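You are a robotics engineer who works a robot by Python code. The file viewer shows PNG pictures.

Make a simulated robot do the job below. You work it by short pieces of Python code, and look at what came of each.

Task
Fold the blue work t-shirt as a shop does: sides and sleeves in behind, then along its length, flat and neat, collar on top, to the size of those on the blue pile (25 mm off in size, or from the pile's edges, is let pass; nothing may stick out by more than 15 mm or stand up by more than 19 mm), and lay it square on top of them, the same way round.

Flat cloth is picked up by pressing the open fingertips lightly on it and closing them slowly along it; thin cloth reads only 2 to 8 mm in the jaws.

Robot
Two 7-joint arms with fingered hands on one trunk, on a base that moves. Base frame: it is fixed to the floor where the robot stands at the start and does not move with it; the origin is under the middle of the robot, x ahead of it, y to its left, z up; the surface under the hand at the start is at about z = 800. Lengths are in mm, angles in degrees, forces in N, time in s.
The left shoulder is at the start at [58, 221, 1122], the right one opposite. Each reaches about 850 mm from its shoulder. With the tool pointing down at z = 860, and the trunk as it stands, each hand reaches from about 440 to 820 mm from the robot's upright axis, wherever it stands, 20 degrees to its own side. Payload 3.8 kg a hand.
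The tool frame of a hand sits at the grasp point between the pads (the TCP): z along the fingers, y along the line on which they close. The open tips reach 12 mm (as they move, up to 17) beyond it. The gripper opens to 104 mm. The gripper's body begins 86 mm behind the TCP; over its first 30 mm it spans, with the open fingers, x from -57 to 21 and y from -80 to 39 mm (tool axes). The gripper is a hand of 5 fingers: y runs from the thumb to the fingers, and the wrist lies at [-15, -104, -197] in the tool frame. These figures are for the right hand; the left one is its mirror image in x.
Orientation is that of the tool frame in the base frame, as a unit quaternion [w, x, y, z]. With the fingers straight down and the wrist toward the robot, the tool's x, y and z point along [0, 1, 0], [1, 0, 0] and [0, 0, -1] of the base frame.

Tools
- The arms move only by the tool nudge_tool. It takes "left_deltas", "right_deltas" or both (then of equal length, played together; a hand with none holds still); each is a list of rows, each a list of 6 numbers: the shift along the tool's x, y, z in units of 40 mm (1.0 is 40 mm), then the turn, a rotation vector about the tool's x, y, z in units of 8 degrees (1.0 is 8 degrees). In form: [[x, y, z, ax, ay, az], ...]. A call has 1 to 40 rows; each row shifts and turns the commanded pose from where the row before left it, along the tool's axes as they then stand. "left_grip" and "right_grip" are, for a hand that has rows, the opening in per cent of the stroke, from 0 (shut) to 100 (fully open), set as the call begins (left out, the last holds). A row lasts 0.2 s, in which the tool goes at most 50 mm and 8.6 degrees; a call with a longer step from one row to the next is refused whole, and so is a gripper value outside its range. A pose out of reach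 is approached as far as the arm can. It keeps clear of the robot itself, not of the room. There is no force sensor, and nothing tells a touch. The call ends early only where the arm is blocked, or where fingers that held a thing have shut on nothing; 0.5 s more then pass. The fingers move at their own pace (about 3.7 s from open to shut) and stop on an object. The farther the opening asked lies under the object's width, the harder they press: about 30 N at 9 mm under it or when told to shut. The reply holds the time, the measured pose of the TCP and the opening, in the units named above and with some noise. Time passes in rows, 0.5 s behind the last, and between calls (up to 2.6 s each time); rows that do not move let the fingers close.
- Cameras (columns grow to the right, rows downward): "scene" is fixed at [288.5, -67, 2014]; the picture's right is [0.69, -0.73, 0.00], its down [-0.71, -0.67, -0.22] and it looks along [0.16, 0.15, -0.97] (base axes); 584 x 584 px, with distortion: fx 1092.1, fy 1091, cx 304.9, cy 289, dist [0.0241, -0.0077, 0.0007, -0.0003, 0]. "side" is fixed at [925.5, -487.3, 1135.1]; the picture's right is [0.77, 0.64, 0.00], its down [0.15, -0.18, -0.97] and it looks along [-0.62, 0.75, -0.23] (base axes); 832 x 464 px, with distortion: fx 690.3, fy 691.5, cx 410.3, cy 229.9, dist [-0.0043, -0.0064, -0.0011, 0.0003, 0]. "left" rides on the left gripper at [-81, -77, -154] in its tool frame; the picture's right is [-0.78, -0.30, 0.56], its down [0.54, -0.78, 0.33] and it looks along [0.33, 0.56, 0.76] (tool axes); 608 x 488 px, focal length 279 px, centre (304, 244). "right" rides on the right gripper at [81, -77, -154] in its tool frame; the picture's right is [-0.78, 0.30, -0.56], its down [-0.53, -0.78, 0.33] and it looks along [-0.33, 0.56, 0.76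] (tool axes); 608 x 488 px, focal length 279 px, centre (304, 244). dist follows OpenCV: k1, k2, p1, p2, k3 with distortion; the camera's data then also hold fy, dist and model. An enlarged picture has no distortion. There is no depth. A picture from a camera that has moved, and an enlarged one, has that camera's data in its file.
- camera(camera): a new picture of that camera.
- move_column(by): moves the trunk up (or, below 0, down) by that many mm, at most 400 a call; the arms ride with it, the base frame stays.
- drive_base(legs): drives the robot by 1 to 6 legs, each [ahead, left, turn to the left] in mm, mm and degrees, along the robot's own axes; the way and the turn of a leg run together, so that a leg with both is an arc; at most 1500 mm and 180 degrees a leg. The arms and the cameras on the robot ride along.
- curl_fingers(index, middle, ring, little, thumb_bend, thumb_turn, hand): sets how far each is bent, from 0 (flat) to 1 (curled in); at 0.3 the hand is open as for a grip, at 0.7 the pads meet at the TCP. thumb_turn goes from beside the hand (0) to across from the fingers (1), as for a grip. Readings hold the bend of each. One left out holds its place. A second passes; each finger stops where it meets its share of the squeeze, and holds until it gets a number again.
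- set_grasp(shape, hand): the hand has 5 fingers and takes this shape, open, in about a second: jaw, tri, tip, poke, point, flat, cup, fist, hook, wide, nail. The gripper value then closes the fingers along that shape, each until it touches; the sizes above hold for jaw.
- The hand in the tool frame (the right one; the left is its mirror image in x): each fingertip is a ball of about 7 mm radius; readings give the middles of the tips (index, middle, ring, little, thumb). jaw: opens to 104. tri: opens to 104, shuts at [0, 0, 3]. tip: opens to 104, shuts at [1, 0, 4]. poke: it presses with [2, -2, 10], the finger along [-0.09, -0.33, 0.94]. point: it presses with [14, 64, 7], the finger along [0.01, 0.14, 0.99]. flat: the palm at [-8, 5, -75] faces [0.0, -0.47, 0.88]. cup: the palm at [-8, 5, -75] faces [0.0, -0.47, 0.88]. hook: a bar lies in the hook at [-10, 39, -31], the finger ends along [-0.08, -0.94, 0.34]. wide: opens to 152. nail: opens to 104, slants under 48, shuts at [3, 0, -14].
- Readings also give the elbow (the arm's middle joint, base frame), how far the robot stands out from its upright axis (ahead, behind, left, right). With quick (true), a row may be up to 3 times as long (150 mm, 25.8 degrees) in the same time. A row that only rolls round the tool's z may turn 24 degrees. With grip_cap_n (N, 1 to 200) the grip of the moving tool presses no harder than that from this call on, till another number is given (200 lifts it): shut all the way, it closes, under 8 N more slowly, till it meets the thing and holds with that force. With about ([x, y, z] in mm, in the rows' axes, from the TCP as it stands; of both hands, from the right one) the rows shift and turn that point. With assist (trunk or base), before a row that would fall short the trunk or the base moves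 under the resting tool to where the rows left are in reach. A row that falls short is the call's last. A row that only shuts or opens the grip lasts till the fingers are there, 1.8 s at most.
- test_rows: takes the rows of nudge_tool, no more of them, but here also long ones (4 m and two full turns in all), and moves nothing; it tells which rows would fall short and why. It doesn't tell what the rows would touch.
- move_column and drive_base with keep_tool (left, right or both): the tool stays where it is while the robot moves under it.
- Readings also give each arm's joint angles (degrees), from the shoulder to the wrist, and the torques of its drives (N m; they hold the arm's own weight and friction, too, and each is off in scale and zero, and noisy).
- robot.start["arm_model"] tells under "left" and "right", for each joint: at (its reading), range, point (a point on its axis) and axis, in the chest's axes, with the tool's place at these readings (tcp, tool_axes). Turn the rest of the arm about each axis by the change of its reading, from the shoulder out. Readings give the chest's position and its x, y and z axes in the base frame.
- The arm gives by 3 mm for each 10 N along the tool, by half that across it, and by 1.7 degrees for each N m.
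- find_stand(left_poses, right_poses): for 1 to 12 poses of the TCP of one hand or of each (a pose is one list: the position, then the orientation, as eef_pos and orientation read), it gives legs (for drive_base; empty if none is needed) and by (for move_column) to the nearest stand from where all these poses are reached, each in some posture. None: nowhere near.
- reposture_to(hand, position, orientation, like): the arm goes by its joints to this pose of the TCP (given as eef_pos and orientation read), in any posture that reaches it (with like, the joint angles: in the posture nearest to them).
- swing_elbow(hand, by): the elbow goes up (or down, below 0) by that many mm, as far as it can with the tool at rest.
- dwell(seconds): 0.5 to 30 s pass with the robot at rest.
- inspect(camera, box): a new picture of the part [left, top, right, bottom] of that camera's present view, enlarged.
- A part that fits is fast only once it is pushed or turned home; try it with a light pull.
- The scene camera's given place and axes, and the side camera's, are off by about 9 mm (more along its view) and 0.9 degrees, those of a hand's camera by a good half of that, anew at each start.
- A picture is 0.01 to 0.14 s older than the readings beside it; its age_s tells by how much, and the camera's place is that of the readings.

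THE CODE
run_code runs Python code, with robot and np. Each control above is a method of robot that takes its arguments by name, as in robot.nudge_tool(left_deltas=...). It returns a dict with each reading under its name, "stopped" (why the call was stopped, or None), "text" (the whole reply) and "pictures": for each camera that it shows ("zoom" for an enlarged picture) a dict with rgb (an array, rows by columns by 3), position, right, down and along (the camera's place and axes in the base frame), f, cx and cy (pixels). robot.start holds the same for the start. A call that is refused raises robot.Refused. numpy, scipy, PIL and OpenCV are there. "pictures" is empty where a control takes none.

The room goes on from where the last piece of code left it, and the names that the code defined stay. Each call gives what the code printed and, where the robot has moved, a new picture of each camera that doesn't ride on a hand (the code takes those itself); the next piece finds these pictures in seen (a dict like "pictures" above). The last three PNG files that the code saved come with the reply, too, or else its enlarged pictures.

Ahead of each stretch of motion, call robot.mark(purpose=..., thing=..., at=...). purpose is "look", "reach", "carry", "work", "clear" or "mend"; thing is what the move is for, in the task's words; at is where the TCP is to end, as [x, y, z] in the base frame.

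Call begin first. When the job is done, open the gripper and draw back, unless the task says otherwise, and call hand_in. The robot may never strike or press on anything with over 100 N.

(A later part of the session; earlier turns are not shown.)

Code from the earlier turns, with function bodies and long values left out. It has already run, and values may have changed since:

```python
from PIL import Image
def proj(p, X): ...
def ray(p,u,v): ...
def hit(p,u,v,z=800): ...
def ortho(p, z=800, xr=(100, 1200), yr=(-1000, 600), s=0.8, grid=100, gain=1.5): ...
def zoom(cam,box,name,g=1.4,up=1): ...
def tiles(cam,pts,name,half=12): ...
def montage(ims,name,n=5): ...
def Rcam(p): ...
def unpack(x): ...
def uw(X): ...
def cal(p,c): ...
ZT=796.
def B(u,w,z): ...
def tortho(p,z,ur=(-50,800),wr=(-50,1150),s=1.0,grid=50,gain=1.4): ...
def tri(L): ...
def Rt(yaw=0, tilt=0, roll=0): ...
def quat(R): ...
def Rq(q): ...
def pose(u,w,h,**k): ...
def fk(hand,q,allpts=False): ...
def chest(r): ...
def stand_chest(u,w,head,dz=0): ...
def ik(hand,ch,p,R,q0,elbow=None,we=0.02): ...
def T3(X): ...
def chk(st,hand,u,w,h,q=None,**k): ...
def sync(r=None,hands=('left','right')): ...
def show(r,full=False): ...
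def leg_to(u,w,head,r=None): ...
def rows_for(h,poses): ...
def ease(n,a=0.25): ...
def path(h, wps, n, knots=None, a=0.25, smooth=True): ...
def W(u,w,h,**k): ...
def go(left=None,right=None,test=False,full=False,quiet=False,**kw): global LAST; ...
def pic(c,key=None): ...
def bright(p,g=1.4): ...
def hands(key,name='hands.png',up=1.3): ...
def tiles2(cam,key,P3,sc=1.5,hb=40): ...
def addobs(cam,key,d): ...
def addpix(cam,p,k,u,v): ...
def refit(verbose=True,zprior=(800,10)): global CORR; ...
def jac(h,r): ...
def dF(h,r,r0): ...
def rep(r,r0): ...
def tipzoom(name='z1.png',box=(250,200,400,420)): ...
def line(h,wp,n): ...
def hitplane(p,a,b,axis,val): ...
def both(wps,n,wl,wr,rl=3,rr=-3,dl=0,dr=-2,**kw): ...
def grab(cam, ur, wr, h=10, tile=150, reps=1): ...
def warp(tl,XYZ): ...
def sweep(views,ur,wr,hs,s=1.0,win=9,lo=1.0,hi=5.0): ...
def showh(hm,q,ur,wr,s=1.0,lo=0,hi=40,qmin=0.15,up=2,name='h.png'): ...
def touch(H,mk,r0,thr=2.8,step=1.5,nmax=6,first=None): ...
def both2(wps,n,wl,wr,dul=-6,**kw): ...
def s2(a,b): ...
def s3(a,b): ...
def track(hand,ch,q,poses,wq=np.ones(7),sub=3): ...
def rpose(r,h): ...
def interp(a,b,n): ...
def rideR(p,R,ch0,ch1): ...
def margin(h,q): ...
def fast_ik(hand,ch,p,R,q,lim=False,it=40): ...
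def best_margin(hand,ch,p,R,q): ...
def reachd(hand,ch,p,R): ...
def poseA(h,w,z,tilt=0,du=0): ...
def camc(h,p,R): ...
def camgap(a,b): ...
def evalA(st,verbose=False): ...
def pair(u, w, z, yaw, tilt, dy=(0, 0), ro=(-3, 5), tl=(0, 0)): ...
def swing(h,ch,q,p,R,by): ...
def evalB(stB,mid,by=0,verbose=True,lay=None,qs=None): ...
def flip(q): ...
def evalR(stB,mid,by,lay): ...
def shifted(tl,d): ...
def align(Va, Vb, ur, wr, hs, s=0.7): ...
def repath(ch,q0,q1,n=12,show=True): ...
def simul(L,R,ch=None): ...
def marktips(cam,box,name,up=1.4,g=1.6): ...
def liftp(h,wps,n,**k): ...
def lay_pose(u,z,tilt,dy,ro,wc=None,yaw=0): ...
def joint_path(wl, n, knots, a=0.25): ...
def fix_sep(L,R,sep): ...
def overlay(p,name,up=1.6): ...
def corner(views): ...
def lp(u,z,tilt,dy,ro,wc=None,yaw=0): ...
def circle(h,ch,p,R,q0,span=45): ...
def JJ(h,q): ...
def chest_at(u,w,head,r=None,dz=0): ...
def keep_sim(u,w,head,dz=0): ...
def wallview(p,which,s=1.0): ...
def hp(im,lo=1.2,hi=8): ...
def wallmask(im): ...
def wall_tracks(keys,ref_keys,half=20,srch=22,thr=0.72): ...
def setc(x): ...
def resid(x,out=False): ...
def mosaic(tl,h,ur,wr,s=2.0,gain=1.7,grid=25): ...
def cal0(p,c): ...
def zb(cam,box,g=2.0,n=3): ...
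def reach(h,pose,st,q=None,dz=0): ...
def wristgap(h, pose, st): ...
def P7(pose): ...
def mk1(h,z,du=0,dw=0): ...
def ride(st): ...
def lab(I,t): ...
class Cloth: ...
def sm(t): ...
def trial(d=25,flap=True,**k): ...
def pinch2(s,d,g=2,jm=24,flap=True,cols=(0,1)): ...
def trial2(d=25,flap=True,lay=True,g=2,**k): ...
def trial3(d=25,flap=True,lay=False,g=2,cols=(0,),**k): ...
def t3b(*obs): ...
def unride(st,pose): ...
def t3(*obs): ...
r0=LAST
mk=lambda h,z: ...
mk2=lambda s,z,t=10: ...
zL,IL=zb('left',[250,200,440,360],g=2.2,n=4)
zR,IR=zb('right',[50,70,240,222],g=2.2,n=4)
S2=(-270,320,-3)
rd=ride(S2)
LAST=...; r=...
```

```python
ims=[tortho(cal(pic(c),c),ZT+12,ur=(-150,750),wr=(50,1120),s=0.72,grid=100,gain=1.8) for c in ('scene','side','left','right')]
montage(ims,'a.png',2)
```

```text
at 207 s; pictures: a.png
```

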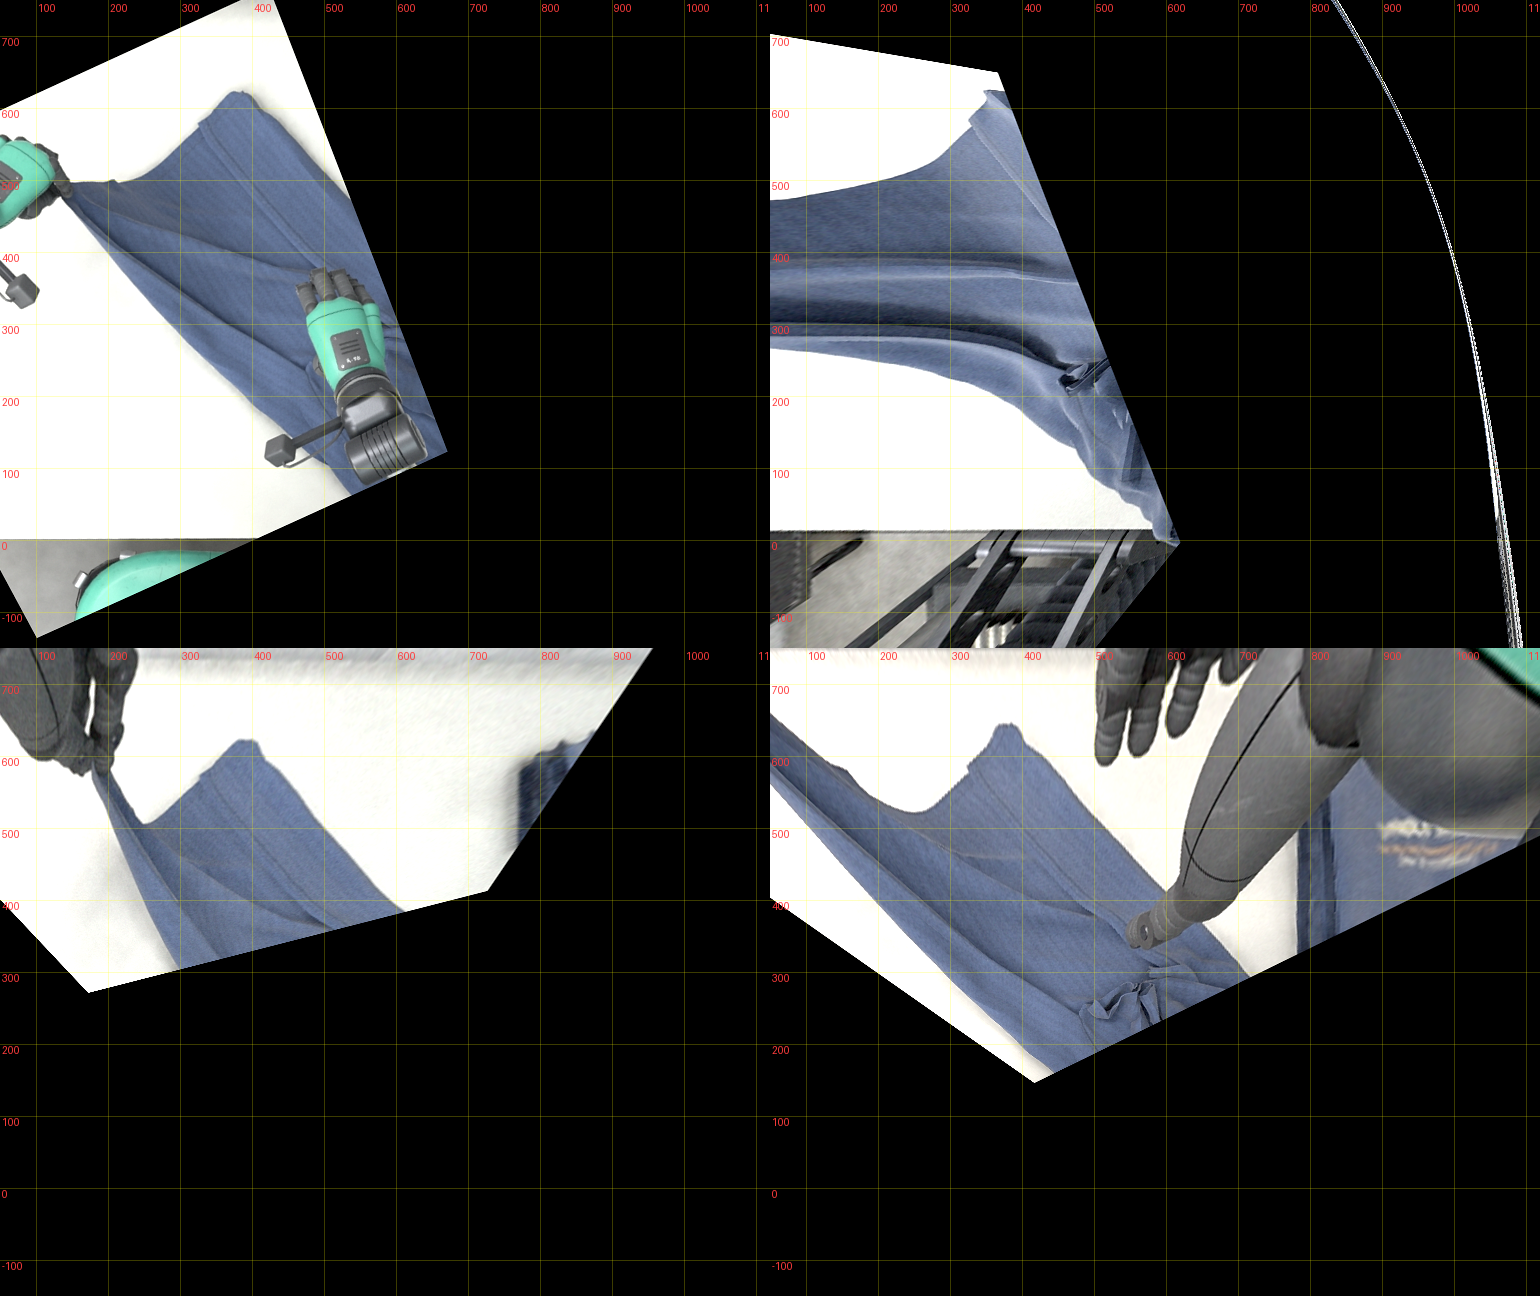

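```python
L=path('left',[W(485,40,275,yaw=-25,tilt=18)],12); R=path('right',[W(150,575,135,yaw=-25,tilt=3)],12)
o=simul(L,R); print([x[2].round() for x in o['right'][::3]])
for yw in (-10,-25,-40):
    o_=reach('right',W(150,570,20,yaw=yw),(-265.8,318.3,-2.1),q=o['right'][-1][0]); print(yw,o_[0].round(),round(o_[1],1),o_[2].round())
```

```text
left max err 0.2 min margin 53 end q [ 89.  40. -45.  57.  75. -62. -17.] elbow [ 43. -62. 303.] max elbow w -62
right max err 0.2 min margin 2 end q [  38.   61.  -26.  142.   36. -105.   72.] elbow [-133.  793.  204.] max elbow w 793
[array([-69., 679., 116.]), array([-87., 685., 108.]), array([-106.,  704.,  111.]), array([-126.,  780.,  185.])]
-10 [ 21.  68. -31. 137.  29. -76.  65.] 0.1 [-180.  808.  212.]
-25 [ 25.  61. -35. 136.  22. -91.  76.] 0.1 [-162.  790.  183.]
-40 [  30.   54.  -39.  134.   18. -104.   87.] 0.1 [-142.  768.  159.]
at 207 s; pictures: none, as the robot has not moved
```

```python
print([ (j['range']) for j in robot.start['arm_model']['right']['joints']] if 'joints' in robot.start['arm_model']['right'] else robot.start['arm_model']['right'])
stn=(-265.8,318.3,-2.1)
for tl in (3,12):
  for (uu,ww) in ((150,575),(190,560),(220,530)):
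    R=path('right',[W(uu,ww,135,yaw=-15,tilt=tl)],12); o=simul(None,R)
for st_ in ((-520,360,0),):
    for hh,tl in ((280,15),(350,25)):
        for h,ww in (('left',58),('right',662)):
            o_=reach(h,W(-50,ww,hh,yaw=0,tilt=tl),st_); print(h,hh,o_[0].round(),round(o_[1],1),o_[2].round())
```

```text
{'at': [106.76, 61.55, -62.82, 122.73, -101.53, 97.58, -122.57], 'range': [[-66.0, 170.0], [-23.0, 147.0], [-147.0, 147.0], [2.0, 144.0], [-164.0, 164.0], [-115.0, 115.0], [-172.0, 172.0]], 'point': [[39.7, -152.1, 0.2], [39.7, -221.1, 0.2], [79.7, -298.2, 12.3], [191.1, -465.3, 60.0], [241.0, -393.1, 124.8], [301.7, -207.6, 232.6], [341.8, -207.6, 194.9]], 'axis': [[0.0, -1.0, 0.0], [0.2886, 0.0, -0.9574], [0.4561, -0.8792, 0.1375], [-0.6413, -0.2176, 0.7358], [0.2724, 0.8319, 0.4835], [-0.5747, 0.5437, -0.6117], [0.729, 0.0005, -0.6845]], 'slides': [False, False, False, False, False, False, False], 'tcp': [438.3, -192.3, 56.1], 'tool_axes': [[0.004, 1.0, 0.005], [0.9854, -0.0048, 0.1703], [0.1703, 0.0042, -0.9854]]}
right max err 0.7 min margin 1 end q [  23.   48.   -9.  143.   31. -105.   50.] elbow [-151.  756.  140.] max elbow w 756
right max err 0.2 min margin 9 end q [  34.   45.  -19.  135.   28. -104.   50.] elbow [-113.  744.  144.] max elbow w 744
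right max err 0.3 min margin 10 end q [  43.   41.  -28.  128.   26. -105.   53.] elbow [-76. 725. 149.] max elbow w 725
right max err 24.3 min margin 2 end q [  21.   37.   -8.  142.   17. -105.   40.] elbow [-150.  715.  102.] max elbow w 715
right max err 0.2 min margin 3 end q [  22.   34.  -12.  141.   10. -101.   40.] elbow [-143.  700.   92.] max elbow w 700
right max err 0.3 min margin 10 end q [  30.   29.  -20.  134.    6. -102.   41.] elbow [-107.  679.   94.] max elbow w 680
left 280 [ 69.  92. -36. 133.  71. -68.  46.] 0.0 [-446. -154.  345.]
right 280 [  39.   46.    9.  133.   47. -104.   25.] 0.0 [-339.  792.  167.]
left 350 [ 73.  94. -31. 134.  71. -67.  47.] 0.1 [-456. -154.  352.]
right 350 [  49.   45.   10.  134.   47. -105.   24.] 0.0 [-314.  790.  188.]
at 207 s; pictures: none, as the robot has not moved
```

```python
L=path('left',[W(515,35,290,yaw=-25,tilt=20)],12); R=path('right',[W(178,560,125,yaw=-14,tilt=0)],12)
o=simul(L,R)
r=go(L,R,full=True)
hands('d3')
```

```text
left max err 0.2 min margin 39 end q [ 95.  32. -45.  41.  76. -61. -25.] elbow [ 62. -31. 327.] max elbow w -31
right max err 0.2 min margin 8 end q [  32.   46.  -17.  136.   31. -105.   50.] elbow [-120.  747.  143.] max elbow w 747
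t 210.4 stopped None base [-265.7  318.4] -2.1 chest z 1129.7
left [514.6  35.1 290.2] w=0.0 elbow [ 62. -30. 326.] err [-0.4  0.1  0.2] rot [ 0.1  0.1 -0.1]
   q [94.6, 32.2, -43.2, 41.3, 74.2, -61.1, -25.1] tq [18.41, 1.4, 4.7, 5.08, 0.33, 1.04, -0.01] 
   tips [[-8.3, 8.2, 6.8], [11.8, -0.3, 2.2], [27.7, -0.3, 0.1], [43.1, 2.4, -11.5], [1.8, 2.0, 1.0]] bend [0.64, 0.72, 0.72, 0.71, 0.7, 1.0]
right [178.2 559.5 125.3] w=67.3 elbow [-119.  696.  100.] err [ 0.2 -0.5  0.3] rot [-0.1 -0.1 -0.2]
   q [27.9, 32.6, -11.0, 135.5, 21.1, -110.2, 38.5] tq [9.15, 3.57, 4.34, 4.21, -0.42, 0.48, 0.02] 
   tips [[5.7, 39.5, 3.9], [-10.8, 39.1, 4.0], [-26.9, 38.7, 0.4], [-43.3, 42.1, -11.7], [0.1, -40.3, 2.0]] bend [0.45, 0.45, 0.46, 0.45, 0.44, 0.99]
at 211 s; pictures: scene, side, hands.png
```

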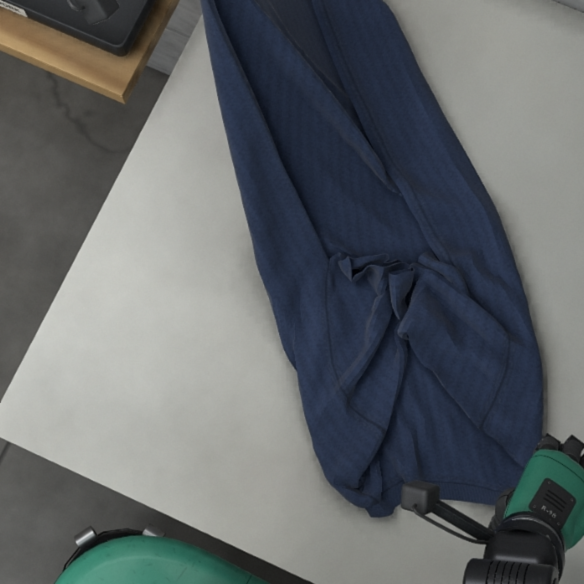

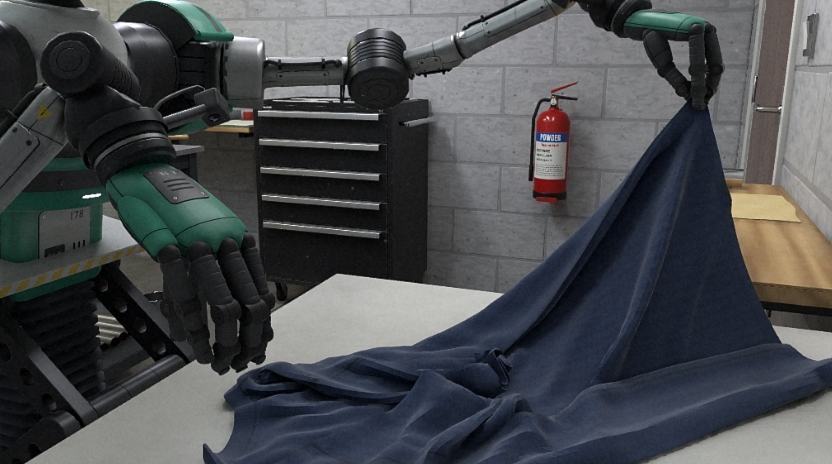

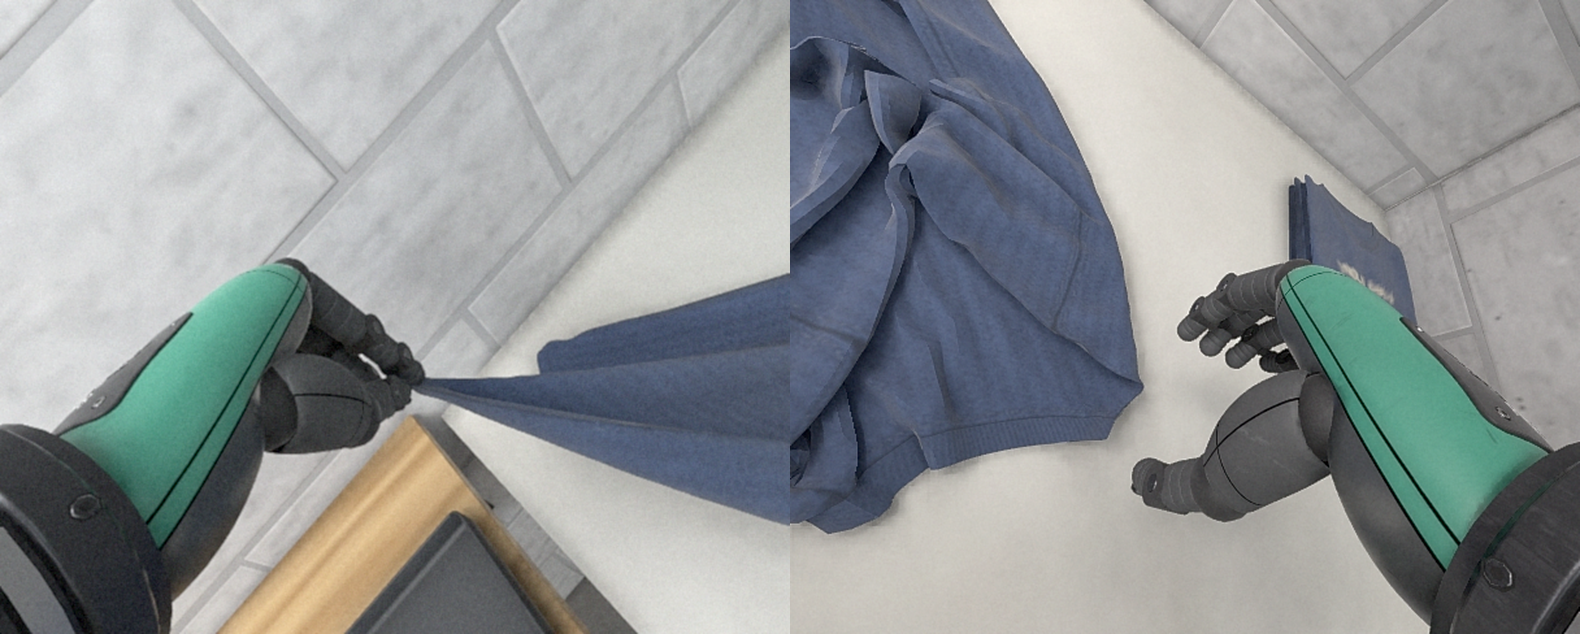

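```python
ur=(50,370); wr=(270,620)
Vs=grab('scene',ur,wr,h=15,tile=110,reps=3); Vr=grab('right',ur,wr,h=15,tile=140,reps=2)
montage([mosaic(Vs,18,ur,wr,s=2.2,gain=2.6),mosaic(Vr,18,ur,wr,s=2.2,gain=2.0)],'a.png',2)
zs,Is=zb('side',[190,330,430,464],g=2.6,n=4); Is.resize((1400,781),Image.LANCZOS).save('b.png')
print(T3(cal(pic('scene'),'scene')['position']))
```

```text
[  28.4  373.5 1229.2]
at 211 s; pictures: a.png, b.png
```

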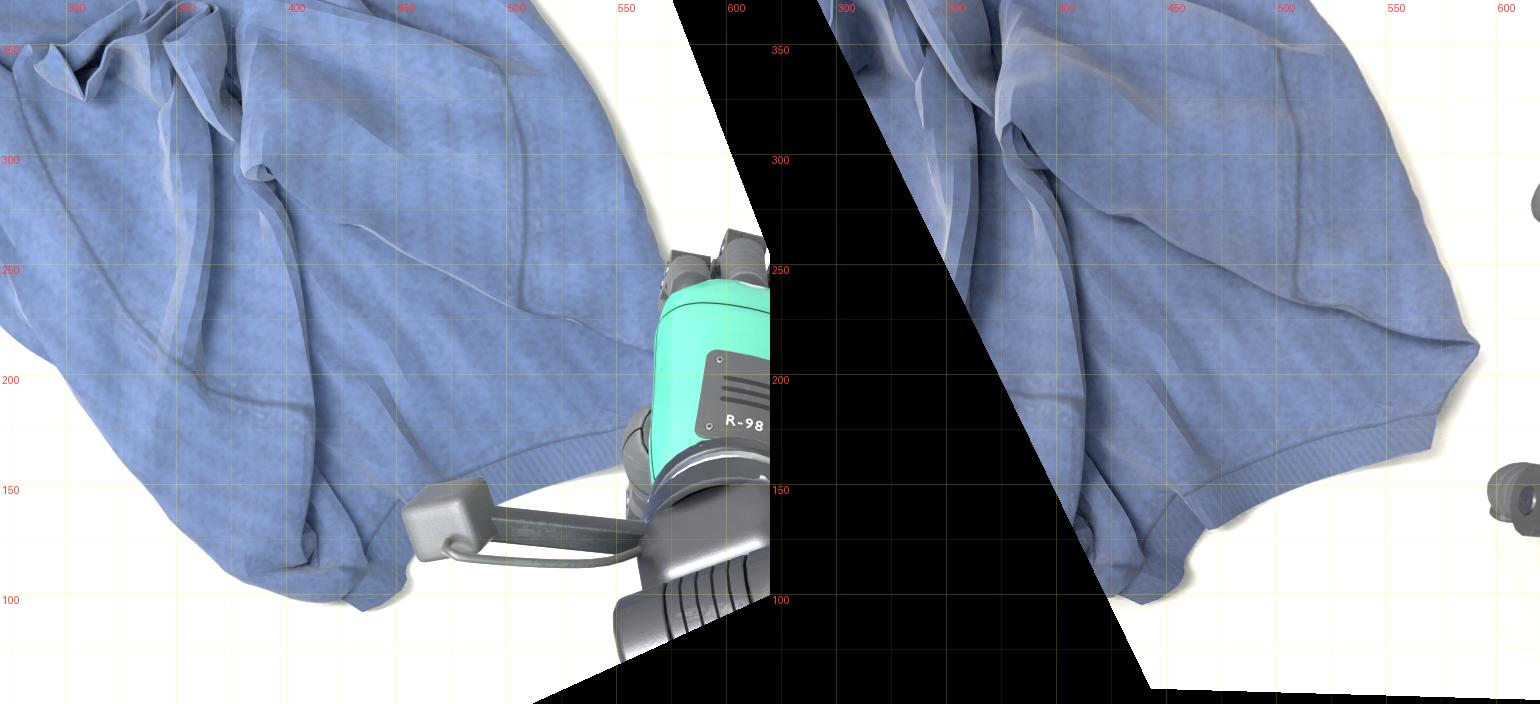

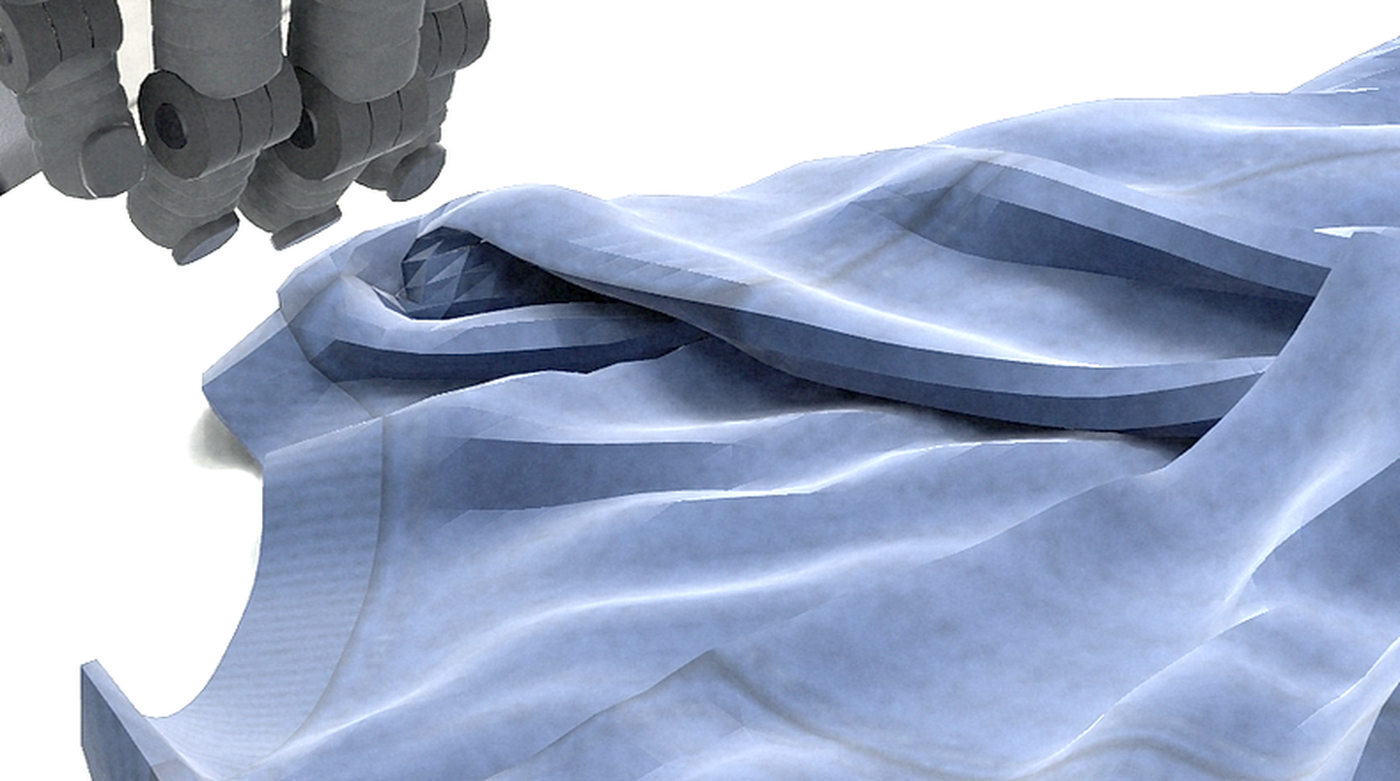

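```python
ur=(80,260); wr=(330,490)
Vs=grab('scene',ur,wr,h=20,tile=100,reps=6); Vr=grab('right',ur,wr,h=20,tile=110,reps=3)
Vr2=align(Vs,Vr,ur,wr,np.arange(0,56,2.),s=1.0)
hm,q,_=sweep([Vs,Vr2],ur,wr,np.arange(0,60,1.),s=1.4,win=5)
I=showh(hm,q,ur,wr,s=1.4,lo=0,hi=55,up=3,qmin=0.2)
zS,IS=zb('scene',[320,400,440,520],g=3,n=6); zD,ID=zb('side',[215,345,355,423],g=2.8,n=5); zR,IR=zb('right',[0,250,150,370],g=2.2,n=4)
print(zS['rgb'].shape,zD['rgb'].shape)
montage([bright(zS,3).resize((700,700),Image.LANCZOS),IR],'a.png',2); bright(zD,2.8).resize((1248,696),Image.LANCZOS).save('b.png')
```

```text
offset -4.0 [0.33, 0.33, 0.33, 0.31, 0.28, 0.25, 0.21, 0.17, 0.14, 0.11, 0.08]
(584, 584, 3) (461, 832, 3)
at 211 s; pictures: h.png, a.png, b.png
```

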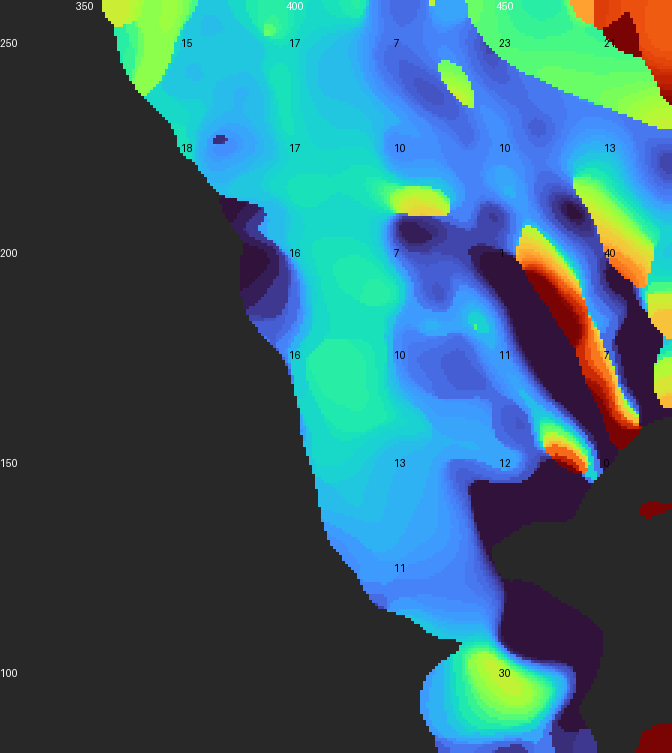

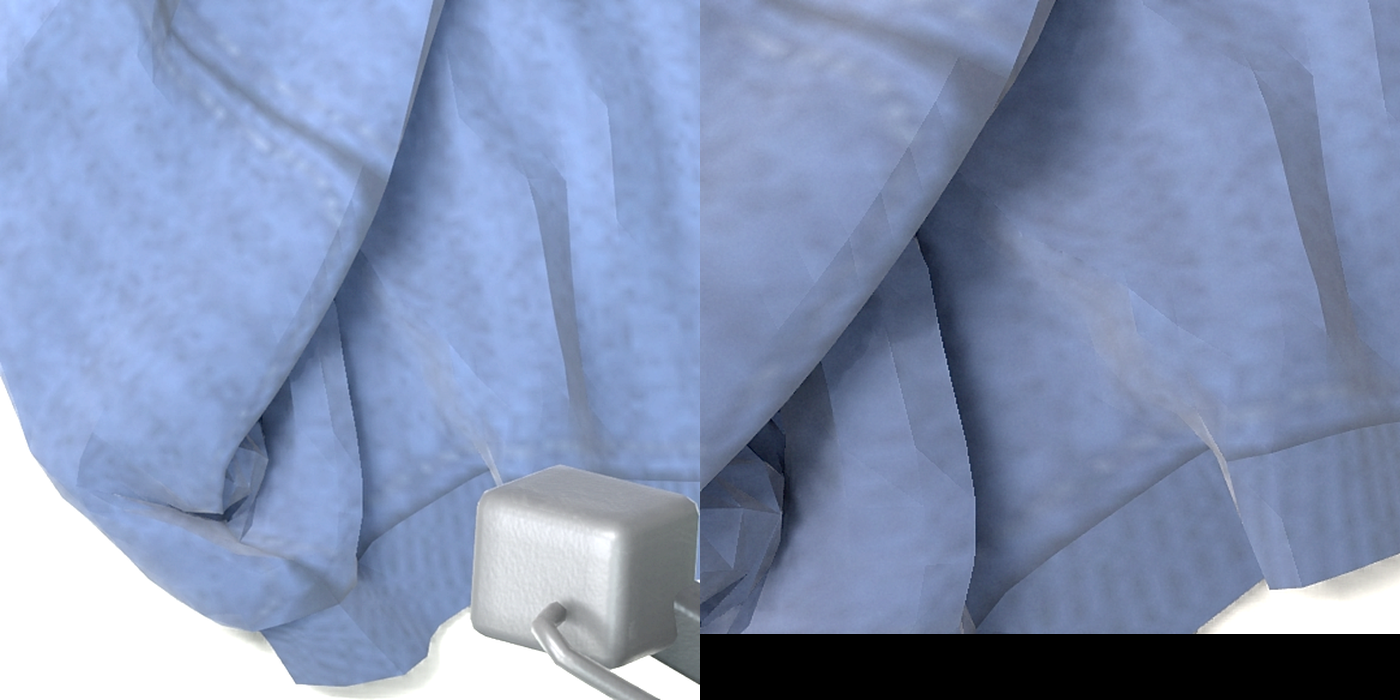

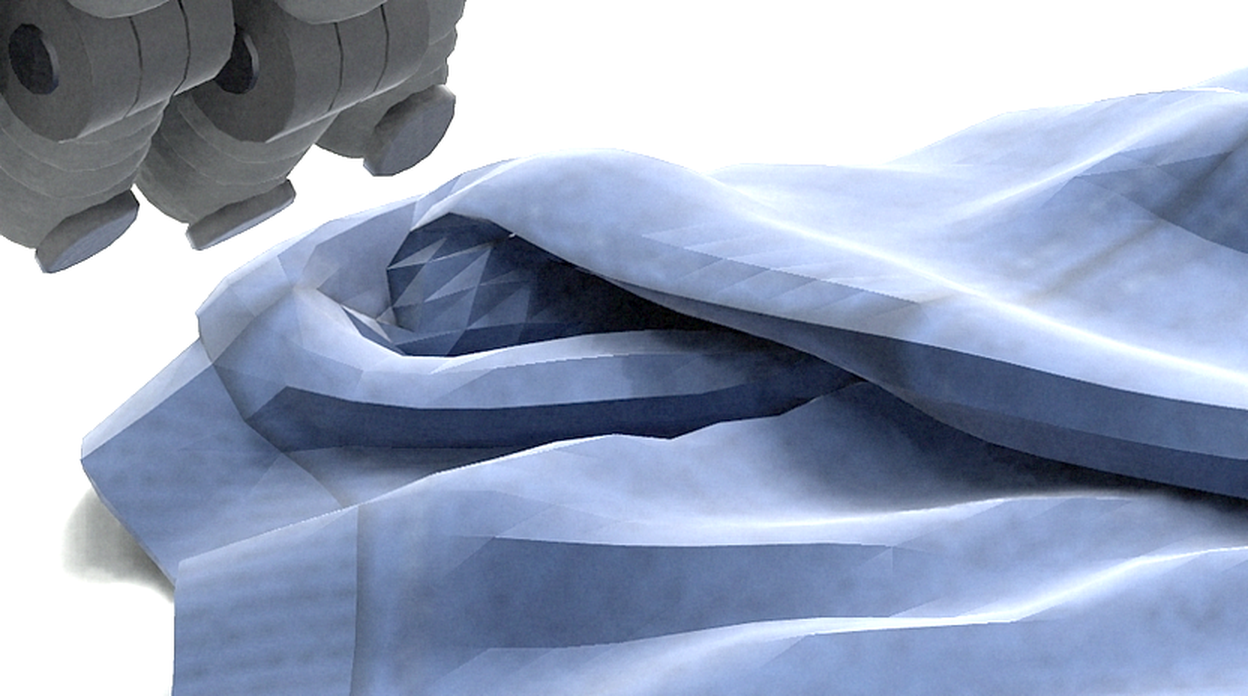

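```python
for yw in (60,75,85):
    R=path('right',[W(192,404,62,yaw=yw,tilt=8)],14); o=simul(None,R)
    o_=reach('right',W(194,404,21,yaw=yw,tilt=8),stn,q=o['right'][-1][0]); print(yw,o_[0].round(),round(o_[1],1),o_[2].round(),T3(camc('right',*R[-1])))
go(None,path('right',[W(192,404,62,yaw=75,tilt=8)],14),test=True);
```

```text
right max err 0.2 min margin 6 end q [ 30.  30. -22. 119.  58. -79. -21.] elbow [-109.  681.   94.] max elbow w 698
60 [ 26.  30. -24. 116.  57. -74. -25.] 0.0 [-125.  680.   86.] [ 64.  453.8 213.6]
right max err 0.2 min margin 6 end q [ 34.  28. -22. 111.  69. -84. -37.] elbow [-89. 674. 100.] max elbow w 701
75 [ 31.  28. -24. 108.  68. -80. -41.] 0.0 [-104.  672.   92.] [ 81.2 485.2 213.6]
right max err 0.3 min margin 6 end q [ 38.  27. -23. 106.  75. -89. -46.] elbow [-74. 667. 106.] max elbow w 703
85 [ 35.  27. -25. 103.  73. -85. -51.] 0.0 [-87. 665.  97.] [ 97.  503.2 213.6]
every row is in reach
right fingertips at the last pose, as now bent (base frame): [[438.0, -2.0, 860.0], [455.0, -2.0, 859.0], [471.0, -2.0, 863.0], [487.0, 1.0, 876.0], [449.0, -82.0, 849.0]]
at 211 s; pictures: scene, side
```

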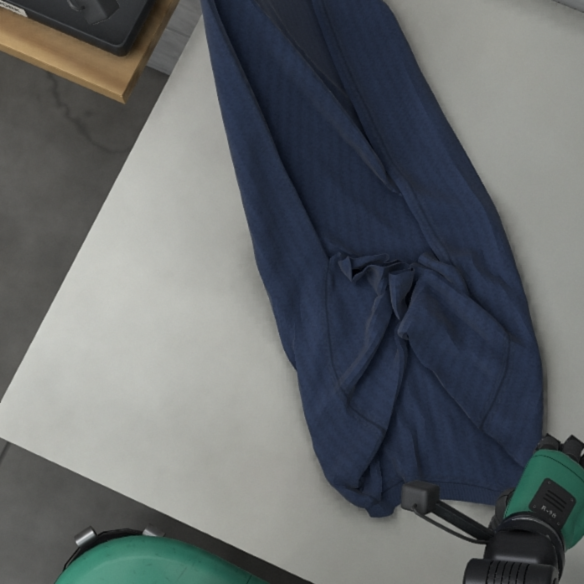

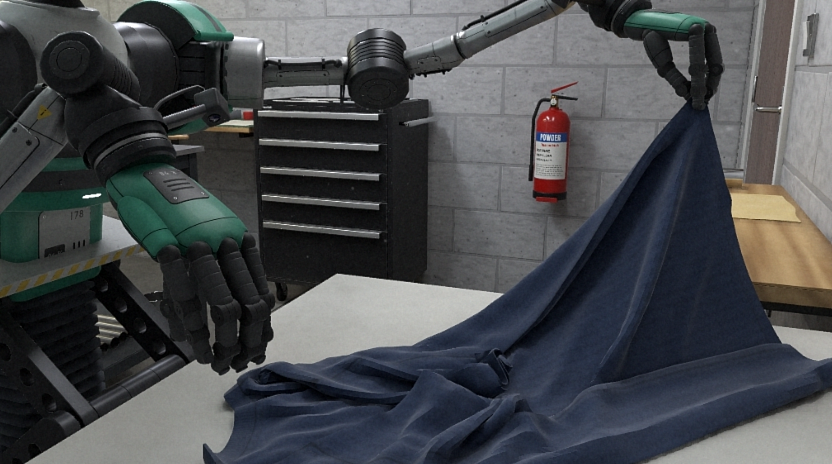

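```python
robot.mark(purpose='reach',thing='shoulder of the blue work t-shirt',at=[float(v) for v in B(196,392,ZT+21)])
r=go(None,path('right',[W(195,406,55,yaw=76,tilt=8)],14),right_grip=37,full=True)
zR,IR=zb('right',[190,200,380,360],g=2.2,n=4); zD,ID=zb('side',[200,290,420,413],g=2.8,n=4)
montage([IR,bright(zD,2.8).resize((790,440),Image.LANCZOS)],'a.png',2)
tortho(cal(pic('right'),'right'),ZT+16,ur=(120,280),wr=(330,490),s=4.5,grid=20,gain=2.2).save('b.png')
p,R=np.array(LAST['right_eef_pos']),Rq(LAST['right_orientation'])
for t in LAST['right_fingertips']:
    X=p+R@np.array(t); print(T3(X),(proj(cal(zR,'right'),X)[0]*790/608).round())
```

```text
t 213.8 stopped None base [-265.7  318.4] -2.1 chest z 1129.7
left [514.6  34.9 290.1] w=0.0 elbow [ 62. -30. 326.] err [-0.4 -0.1  0.1] rot [ 0.1  0.1 -0.1]
   q [94.5, 32.2, -43.2, 41.3, 74.2, -61.1, -25.1] tq [18.82, 0.5, 4.84, 4.61, 0.34, 1.03, -0.06] 
   tips [[-8.3, 8.6, 6.3], [11.8, -0.3, 2.2], [27.7, -0.3, 0.1], [43.1, 2.4, -11.5], [1.8, 2.0, 1.0]] bend [0.64, 0.72, 0.72, 0.71, 0.7, 1.0]
right [195.2 405.4  55.4] w=37.0 elbow [-88. 676. 103.] err [ 0.2 -0.6  0.4] rot [ 0.1 -0.1 -0.3]
   q [35.0, 29.0, -23.5, 109.5, 70.3, -83.6, -38.7] tq [10.52, 2.16, 5.1, 5.84, 0.29, 0.48, 0.04] 
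   tips [[5.8, 26.8, 4.0], [-11.1, 27.3, 4.2], [-26.9, 26.9, 0.4], [-43.0, 29.0, -12.5], [0.3, -26.6, 3.3]] bend [0.55, 0.55, 0.55, 0.55, 0.57, 1.0]
[196.  377.7  55.1] [450. 284.]
[212.6 381.2  55. ] [519. 329.]
[227.7 385.8  58.8] [592. 368.]
[243.4 389.4  71.9] [700. 387.]
[188.8 430.5  48.5] [371. 575.]
at 214 s; pictures: scene, side, a.png, b.png
```

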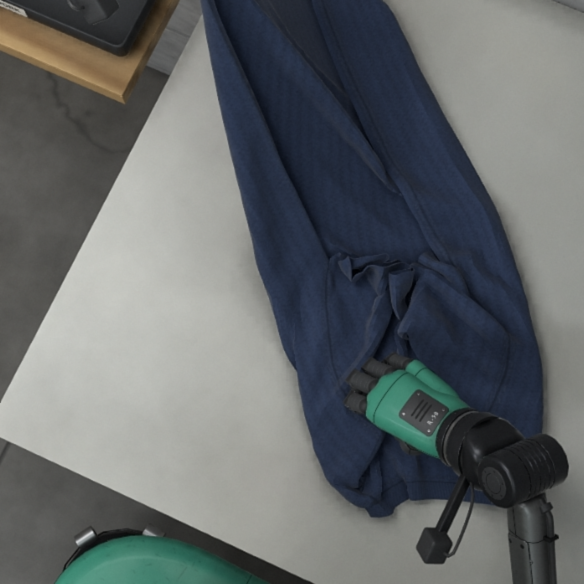

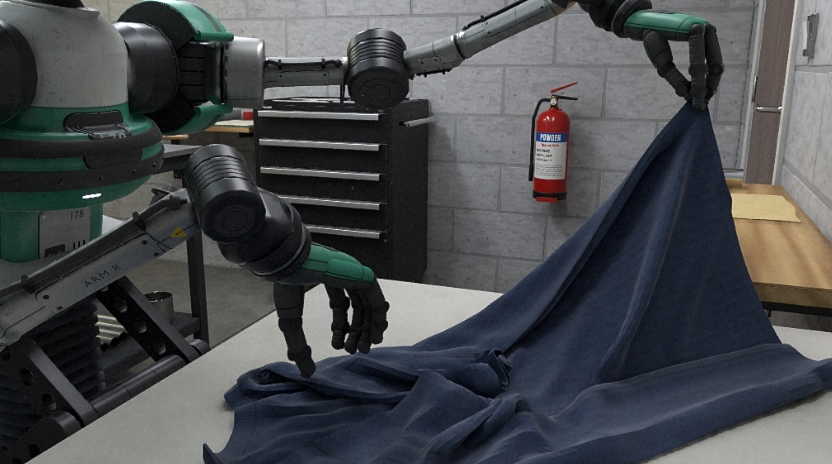

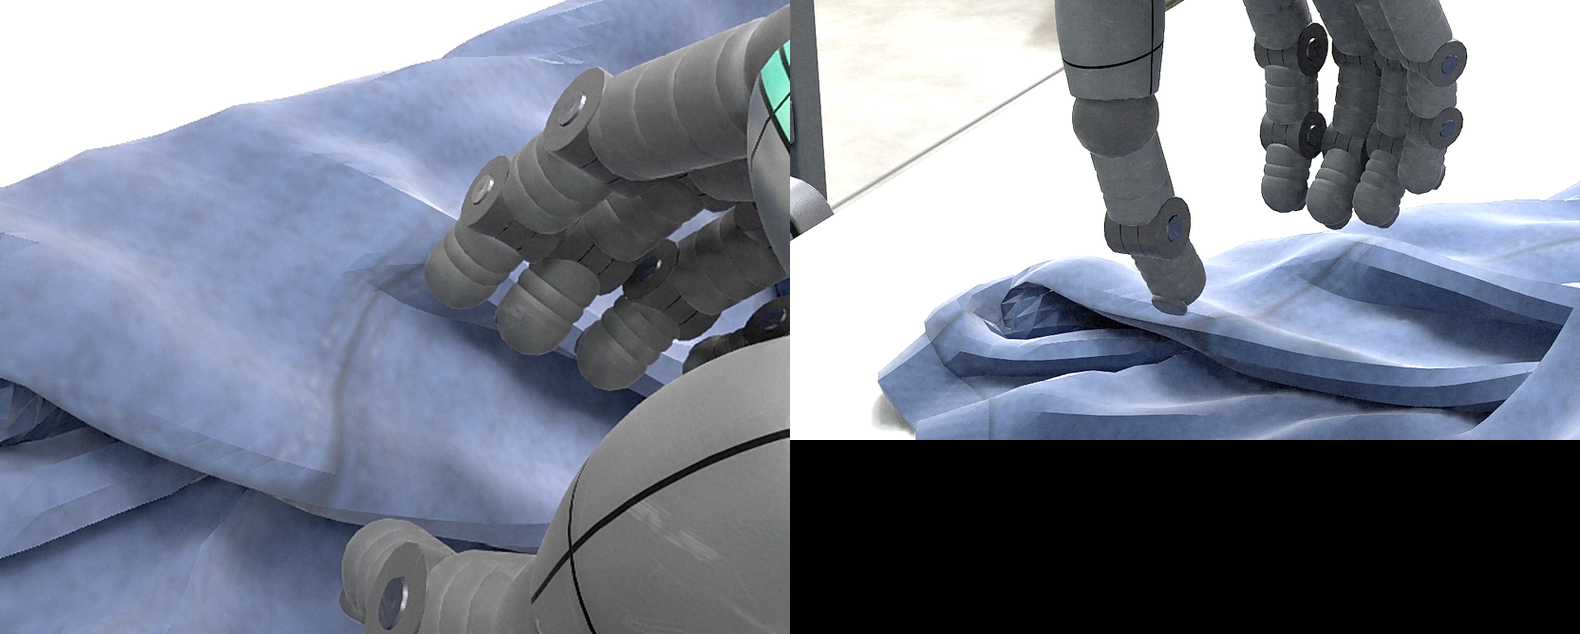

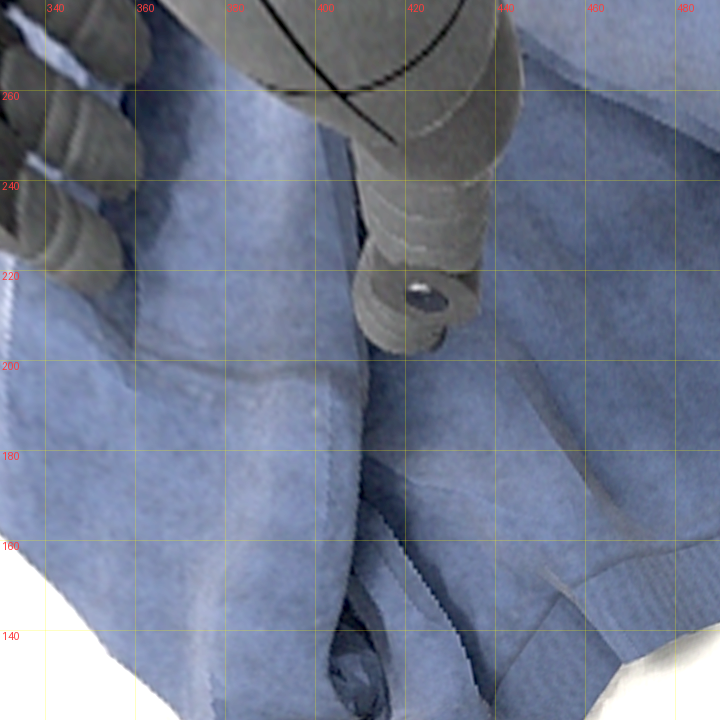

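```python
r0=LAST
mk=lambda h,z: W(204,401,z,yaw=78,tilt=7)
r=go(None,path('right',[mk('right',23)],5),quiet=True,right_grip=45); rep(r,r0)
zR,IR=zb('right',[190,200,380,360],g=2.2,n=4); zD,ID=zb('side',[215,320,385,415],g=2.8,n=4)
montage([IR,bright(zD,2.8).resize((790,440),Image.LANCZOS)],'a.png',2)
```

```text
left  cmd h 290.0 pos [514.7  34.9 290. ] w 0.0 F [ 0.3  0.2 -0.4 -0.1] tq [18.76, 1.07, 4.78, 4.78, 0.35, 1.05, -0.08] tipz [6.3 2.2 0.1 1. ] tipy [ 8.6 -0.3 -0.3  2. ]
  right cmd h 23.0 pos [203.8 400.5  22.8] w 44.0 F [-0.4  0.3 -0.2 -0.5] tq [10.84, 1.09, 5.35, 5.91, 0.29, 0.56, -0.04] tipz [5.  3.8 0.7 3.1] tipy [ 30.3  29.9  30.6 -30.7]
at 215 s; pictures: scene, side, a.png
```

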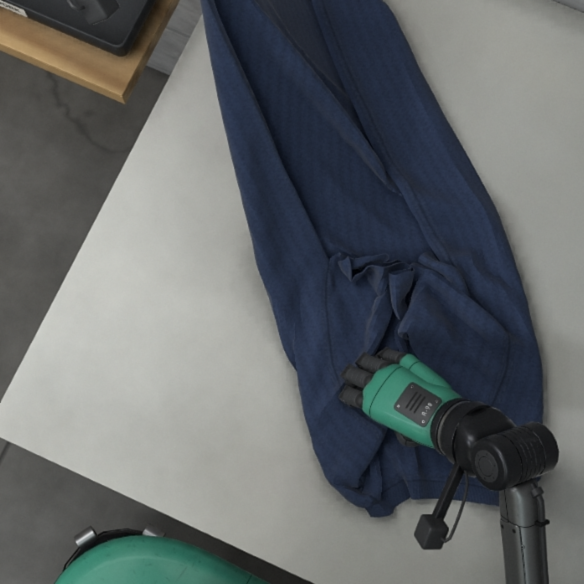

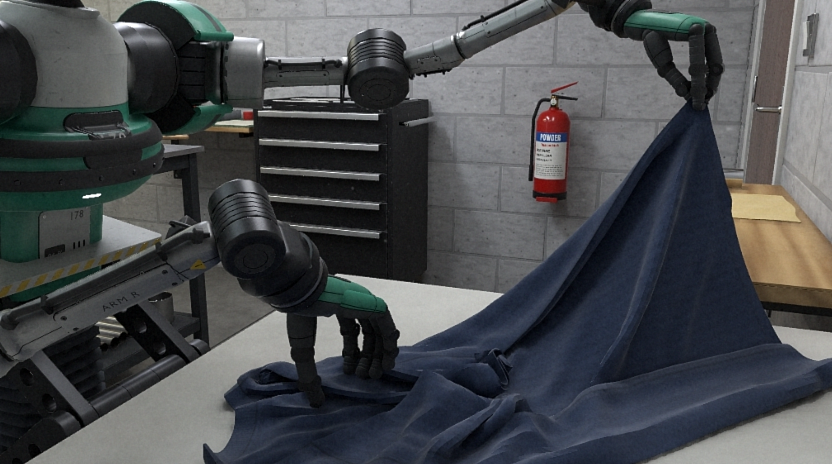

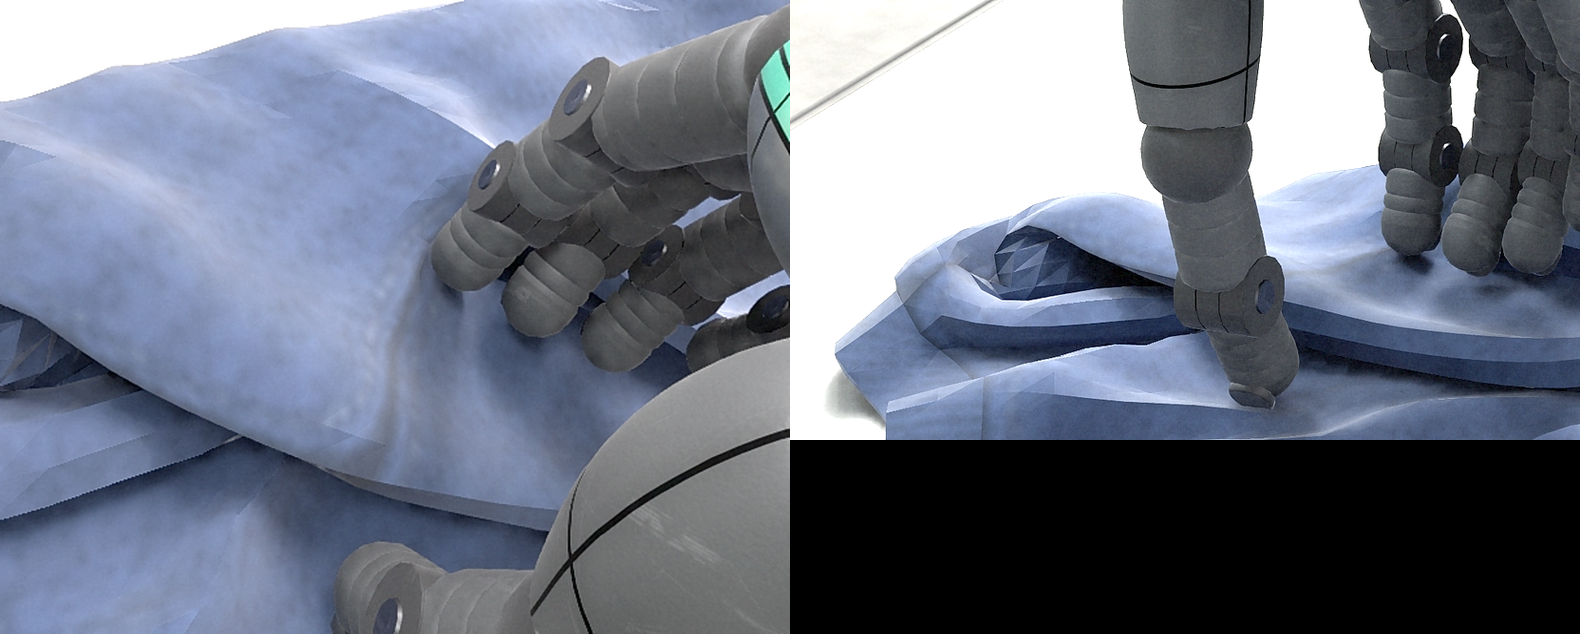

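```python
yv=np.array([np.cos(np.radians(78)),-np.sin(np.radians(78))])
mk3=lambda s,z: W(204+s*yv[0],401+s*yv[1],z,yaw=78,tilt=7)
R=[mk3(0,20.5)]+[mk3(s,20) for s in (3,6,9,12,14)]
r=go(None,R,quiet=True,right_grip=15); rep(r,r0)
zR,IR=zb('right',[190,200,380,360],g=2.2,n=4); zD,ID=zb('side',[215,320,385,415],g=2.8,n=4)
montage([IR,bright(zD,2.8).resize((790,440),Image.LANCZOS)],'a.png',2)
```

```text
left  cmd h 290.0 pos [514.6  35.  290.1] w 0.0 F [ 0.3  0.1 -0.3 -0.1] tq [18.64, 0.94, 4.74, 4.83, 0.35, 1.03, -0.04] tipz [6.3 2.2 0.1 1. ] tipy [ 8.6 -0.3 -0.3  2. ]
  right cmd h 20.0 pos [206.5 386.8  20.2] w 10.2 F [-0.2  0.4  0.4 -0.1] tq [10.76, 1.02, 5.22, 5.66, 0.28, 0.5, 0.02] tipz [ 2.4  3.2 -0.4  0.6] tipy [ 9.4 11.7  7.6 -8.1]
at 217 s; pictures: scene, side, a.png
```

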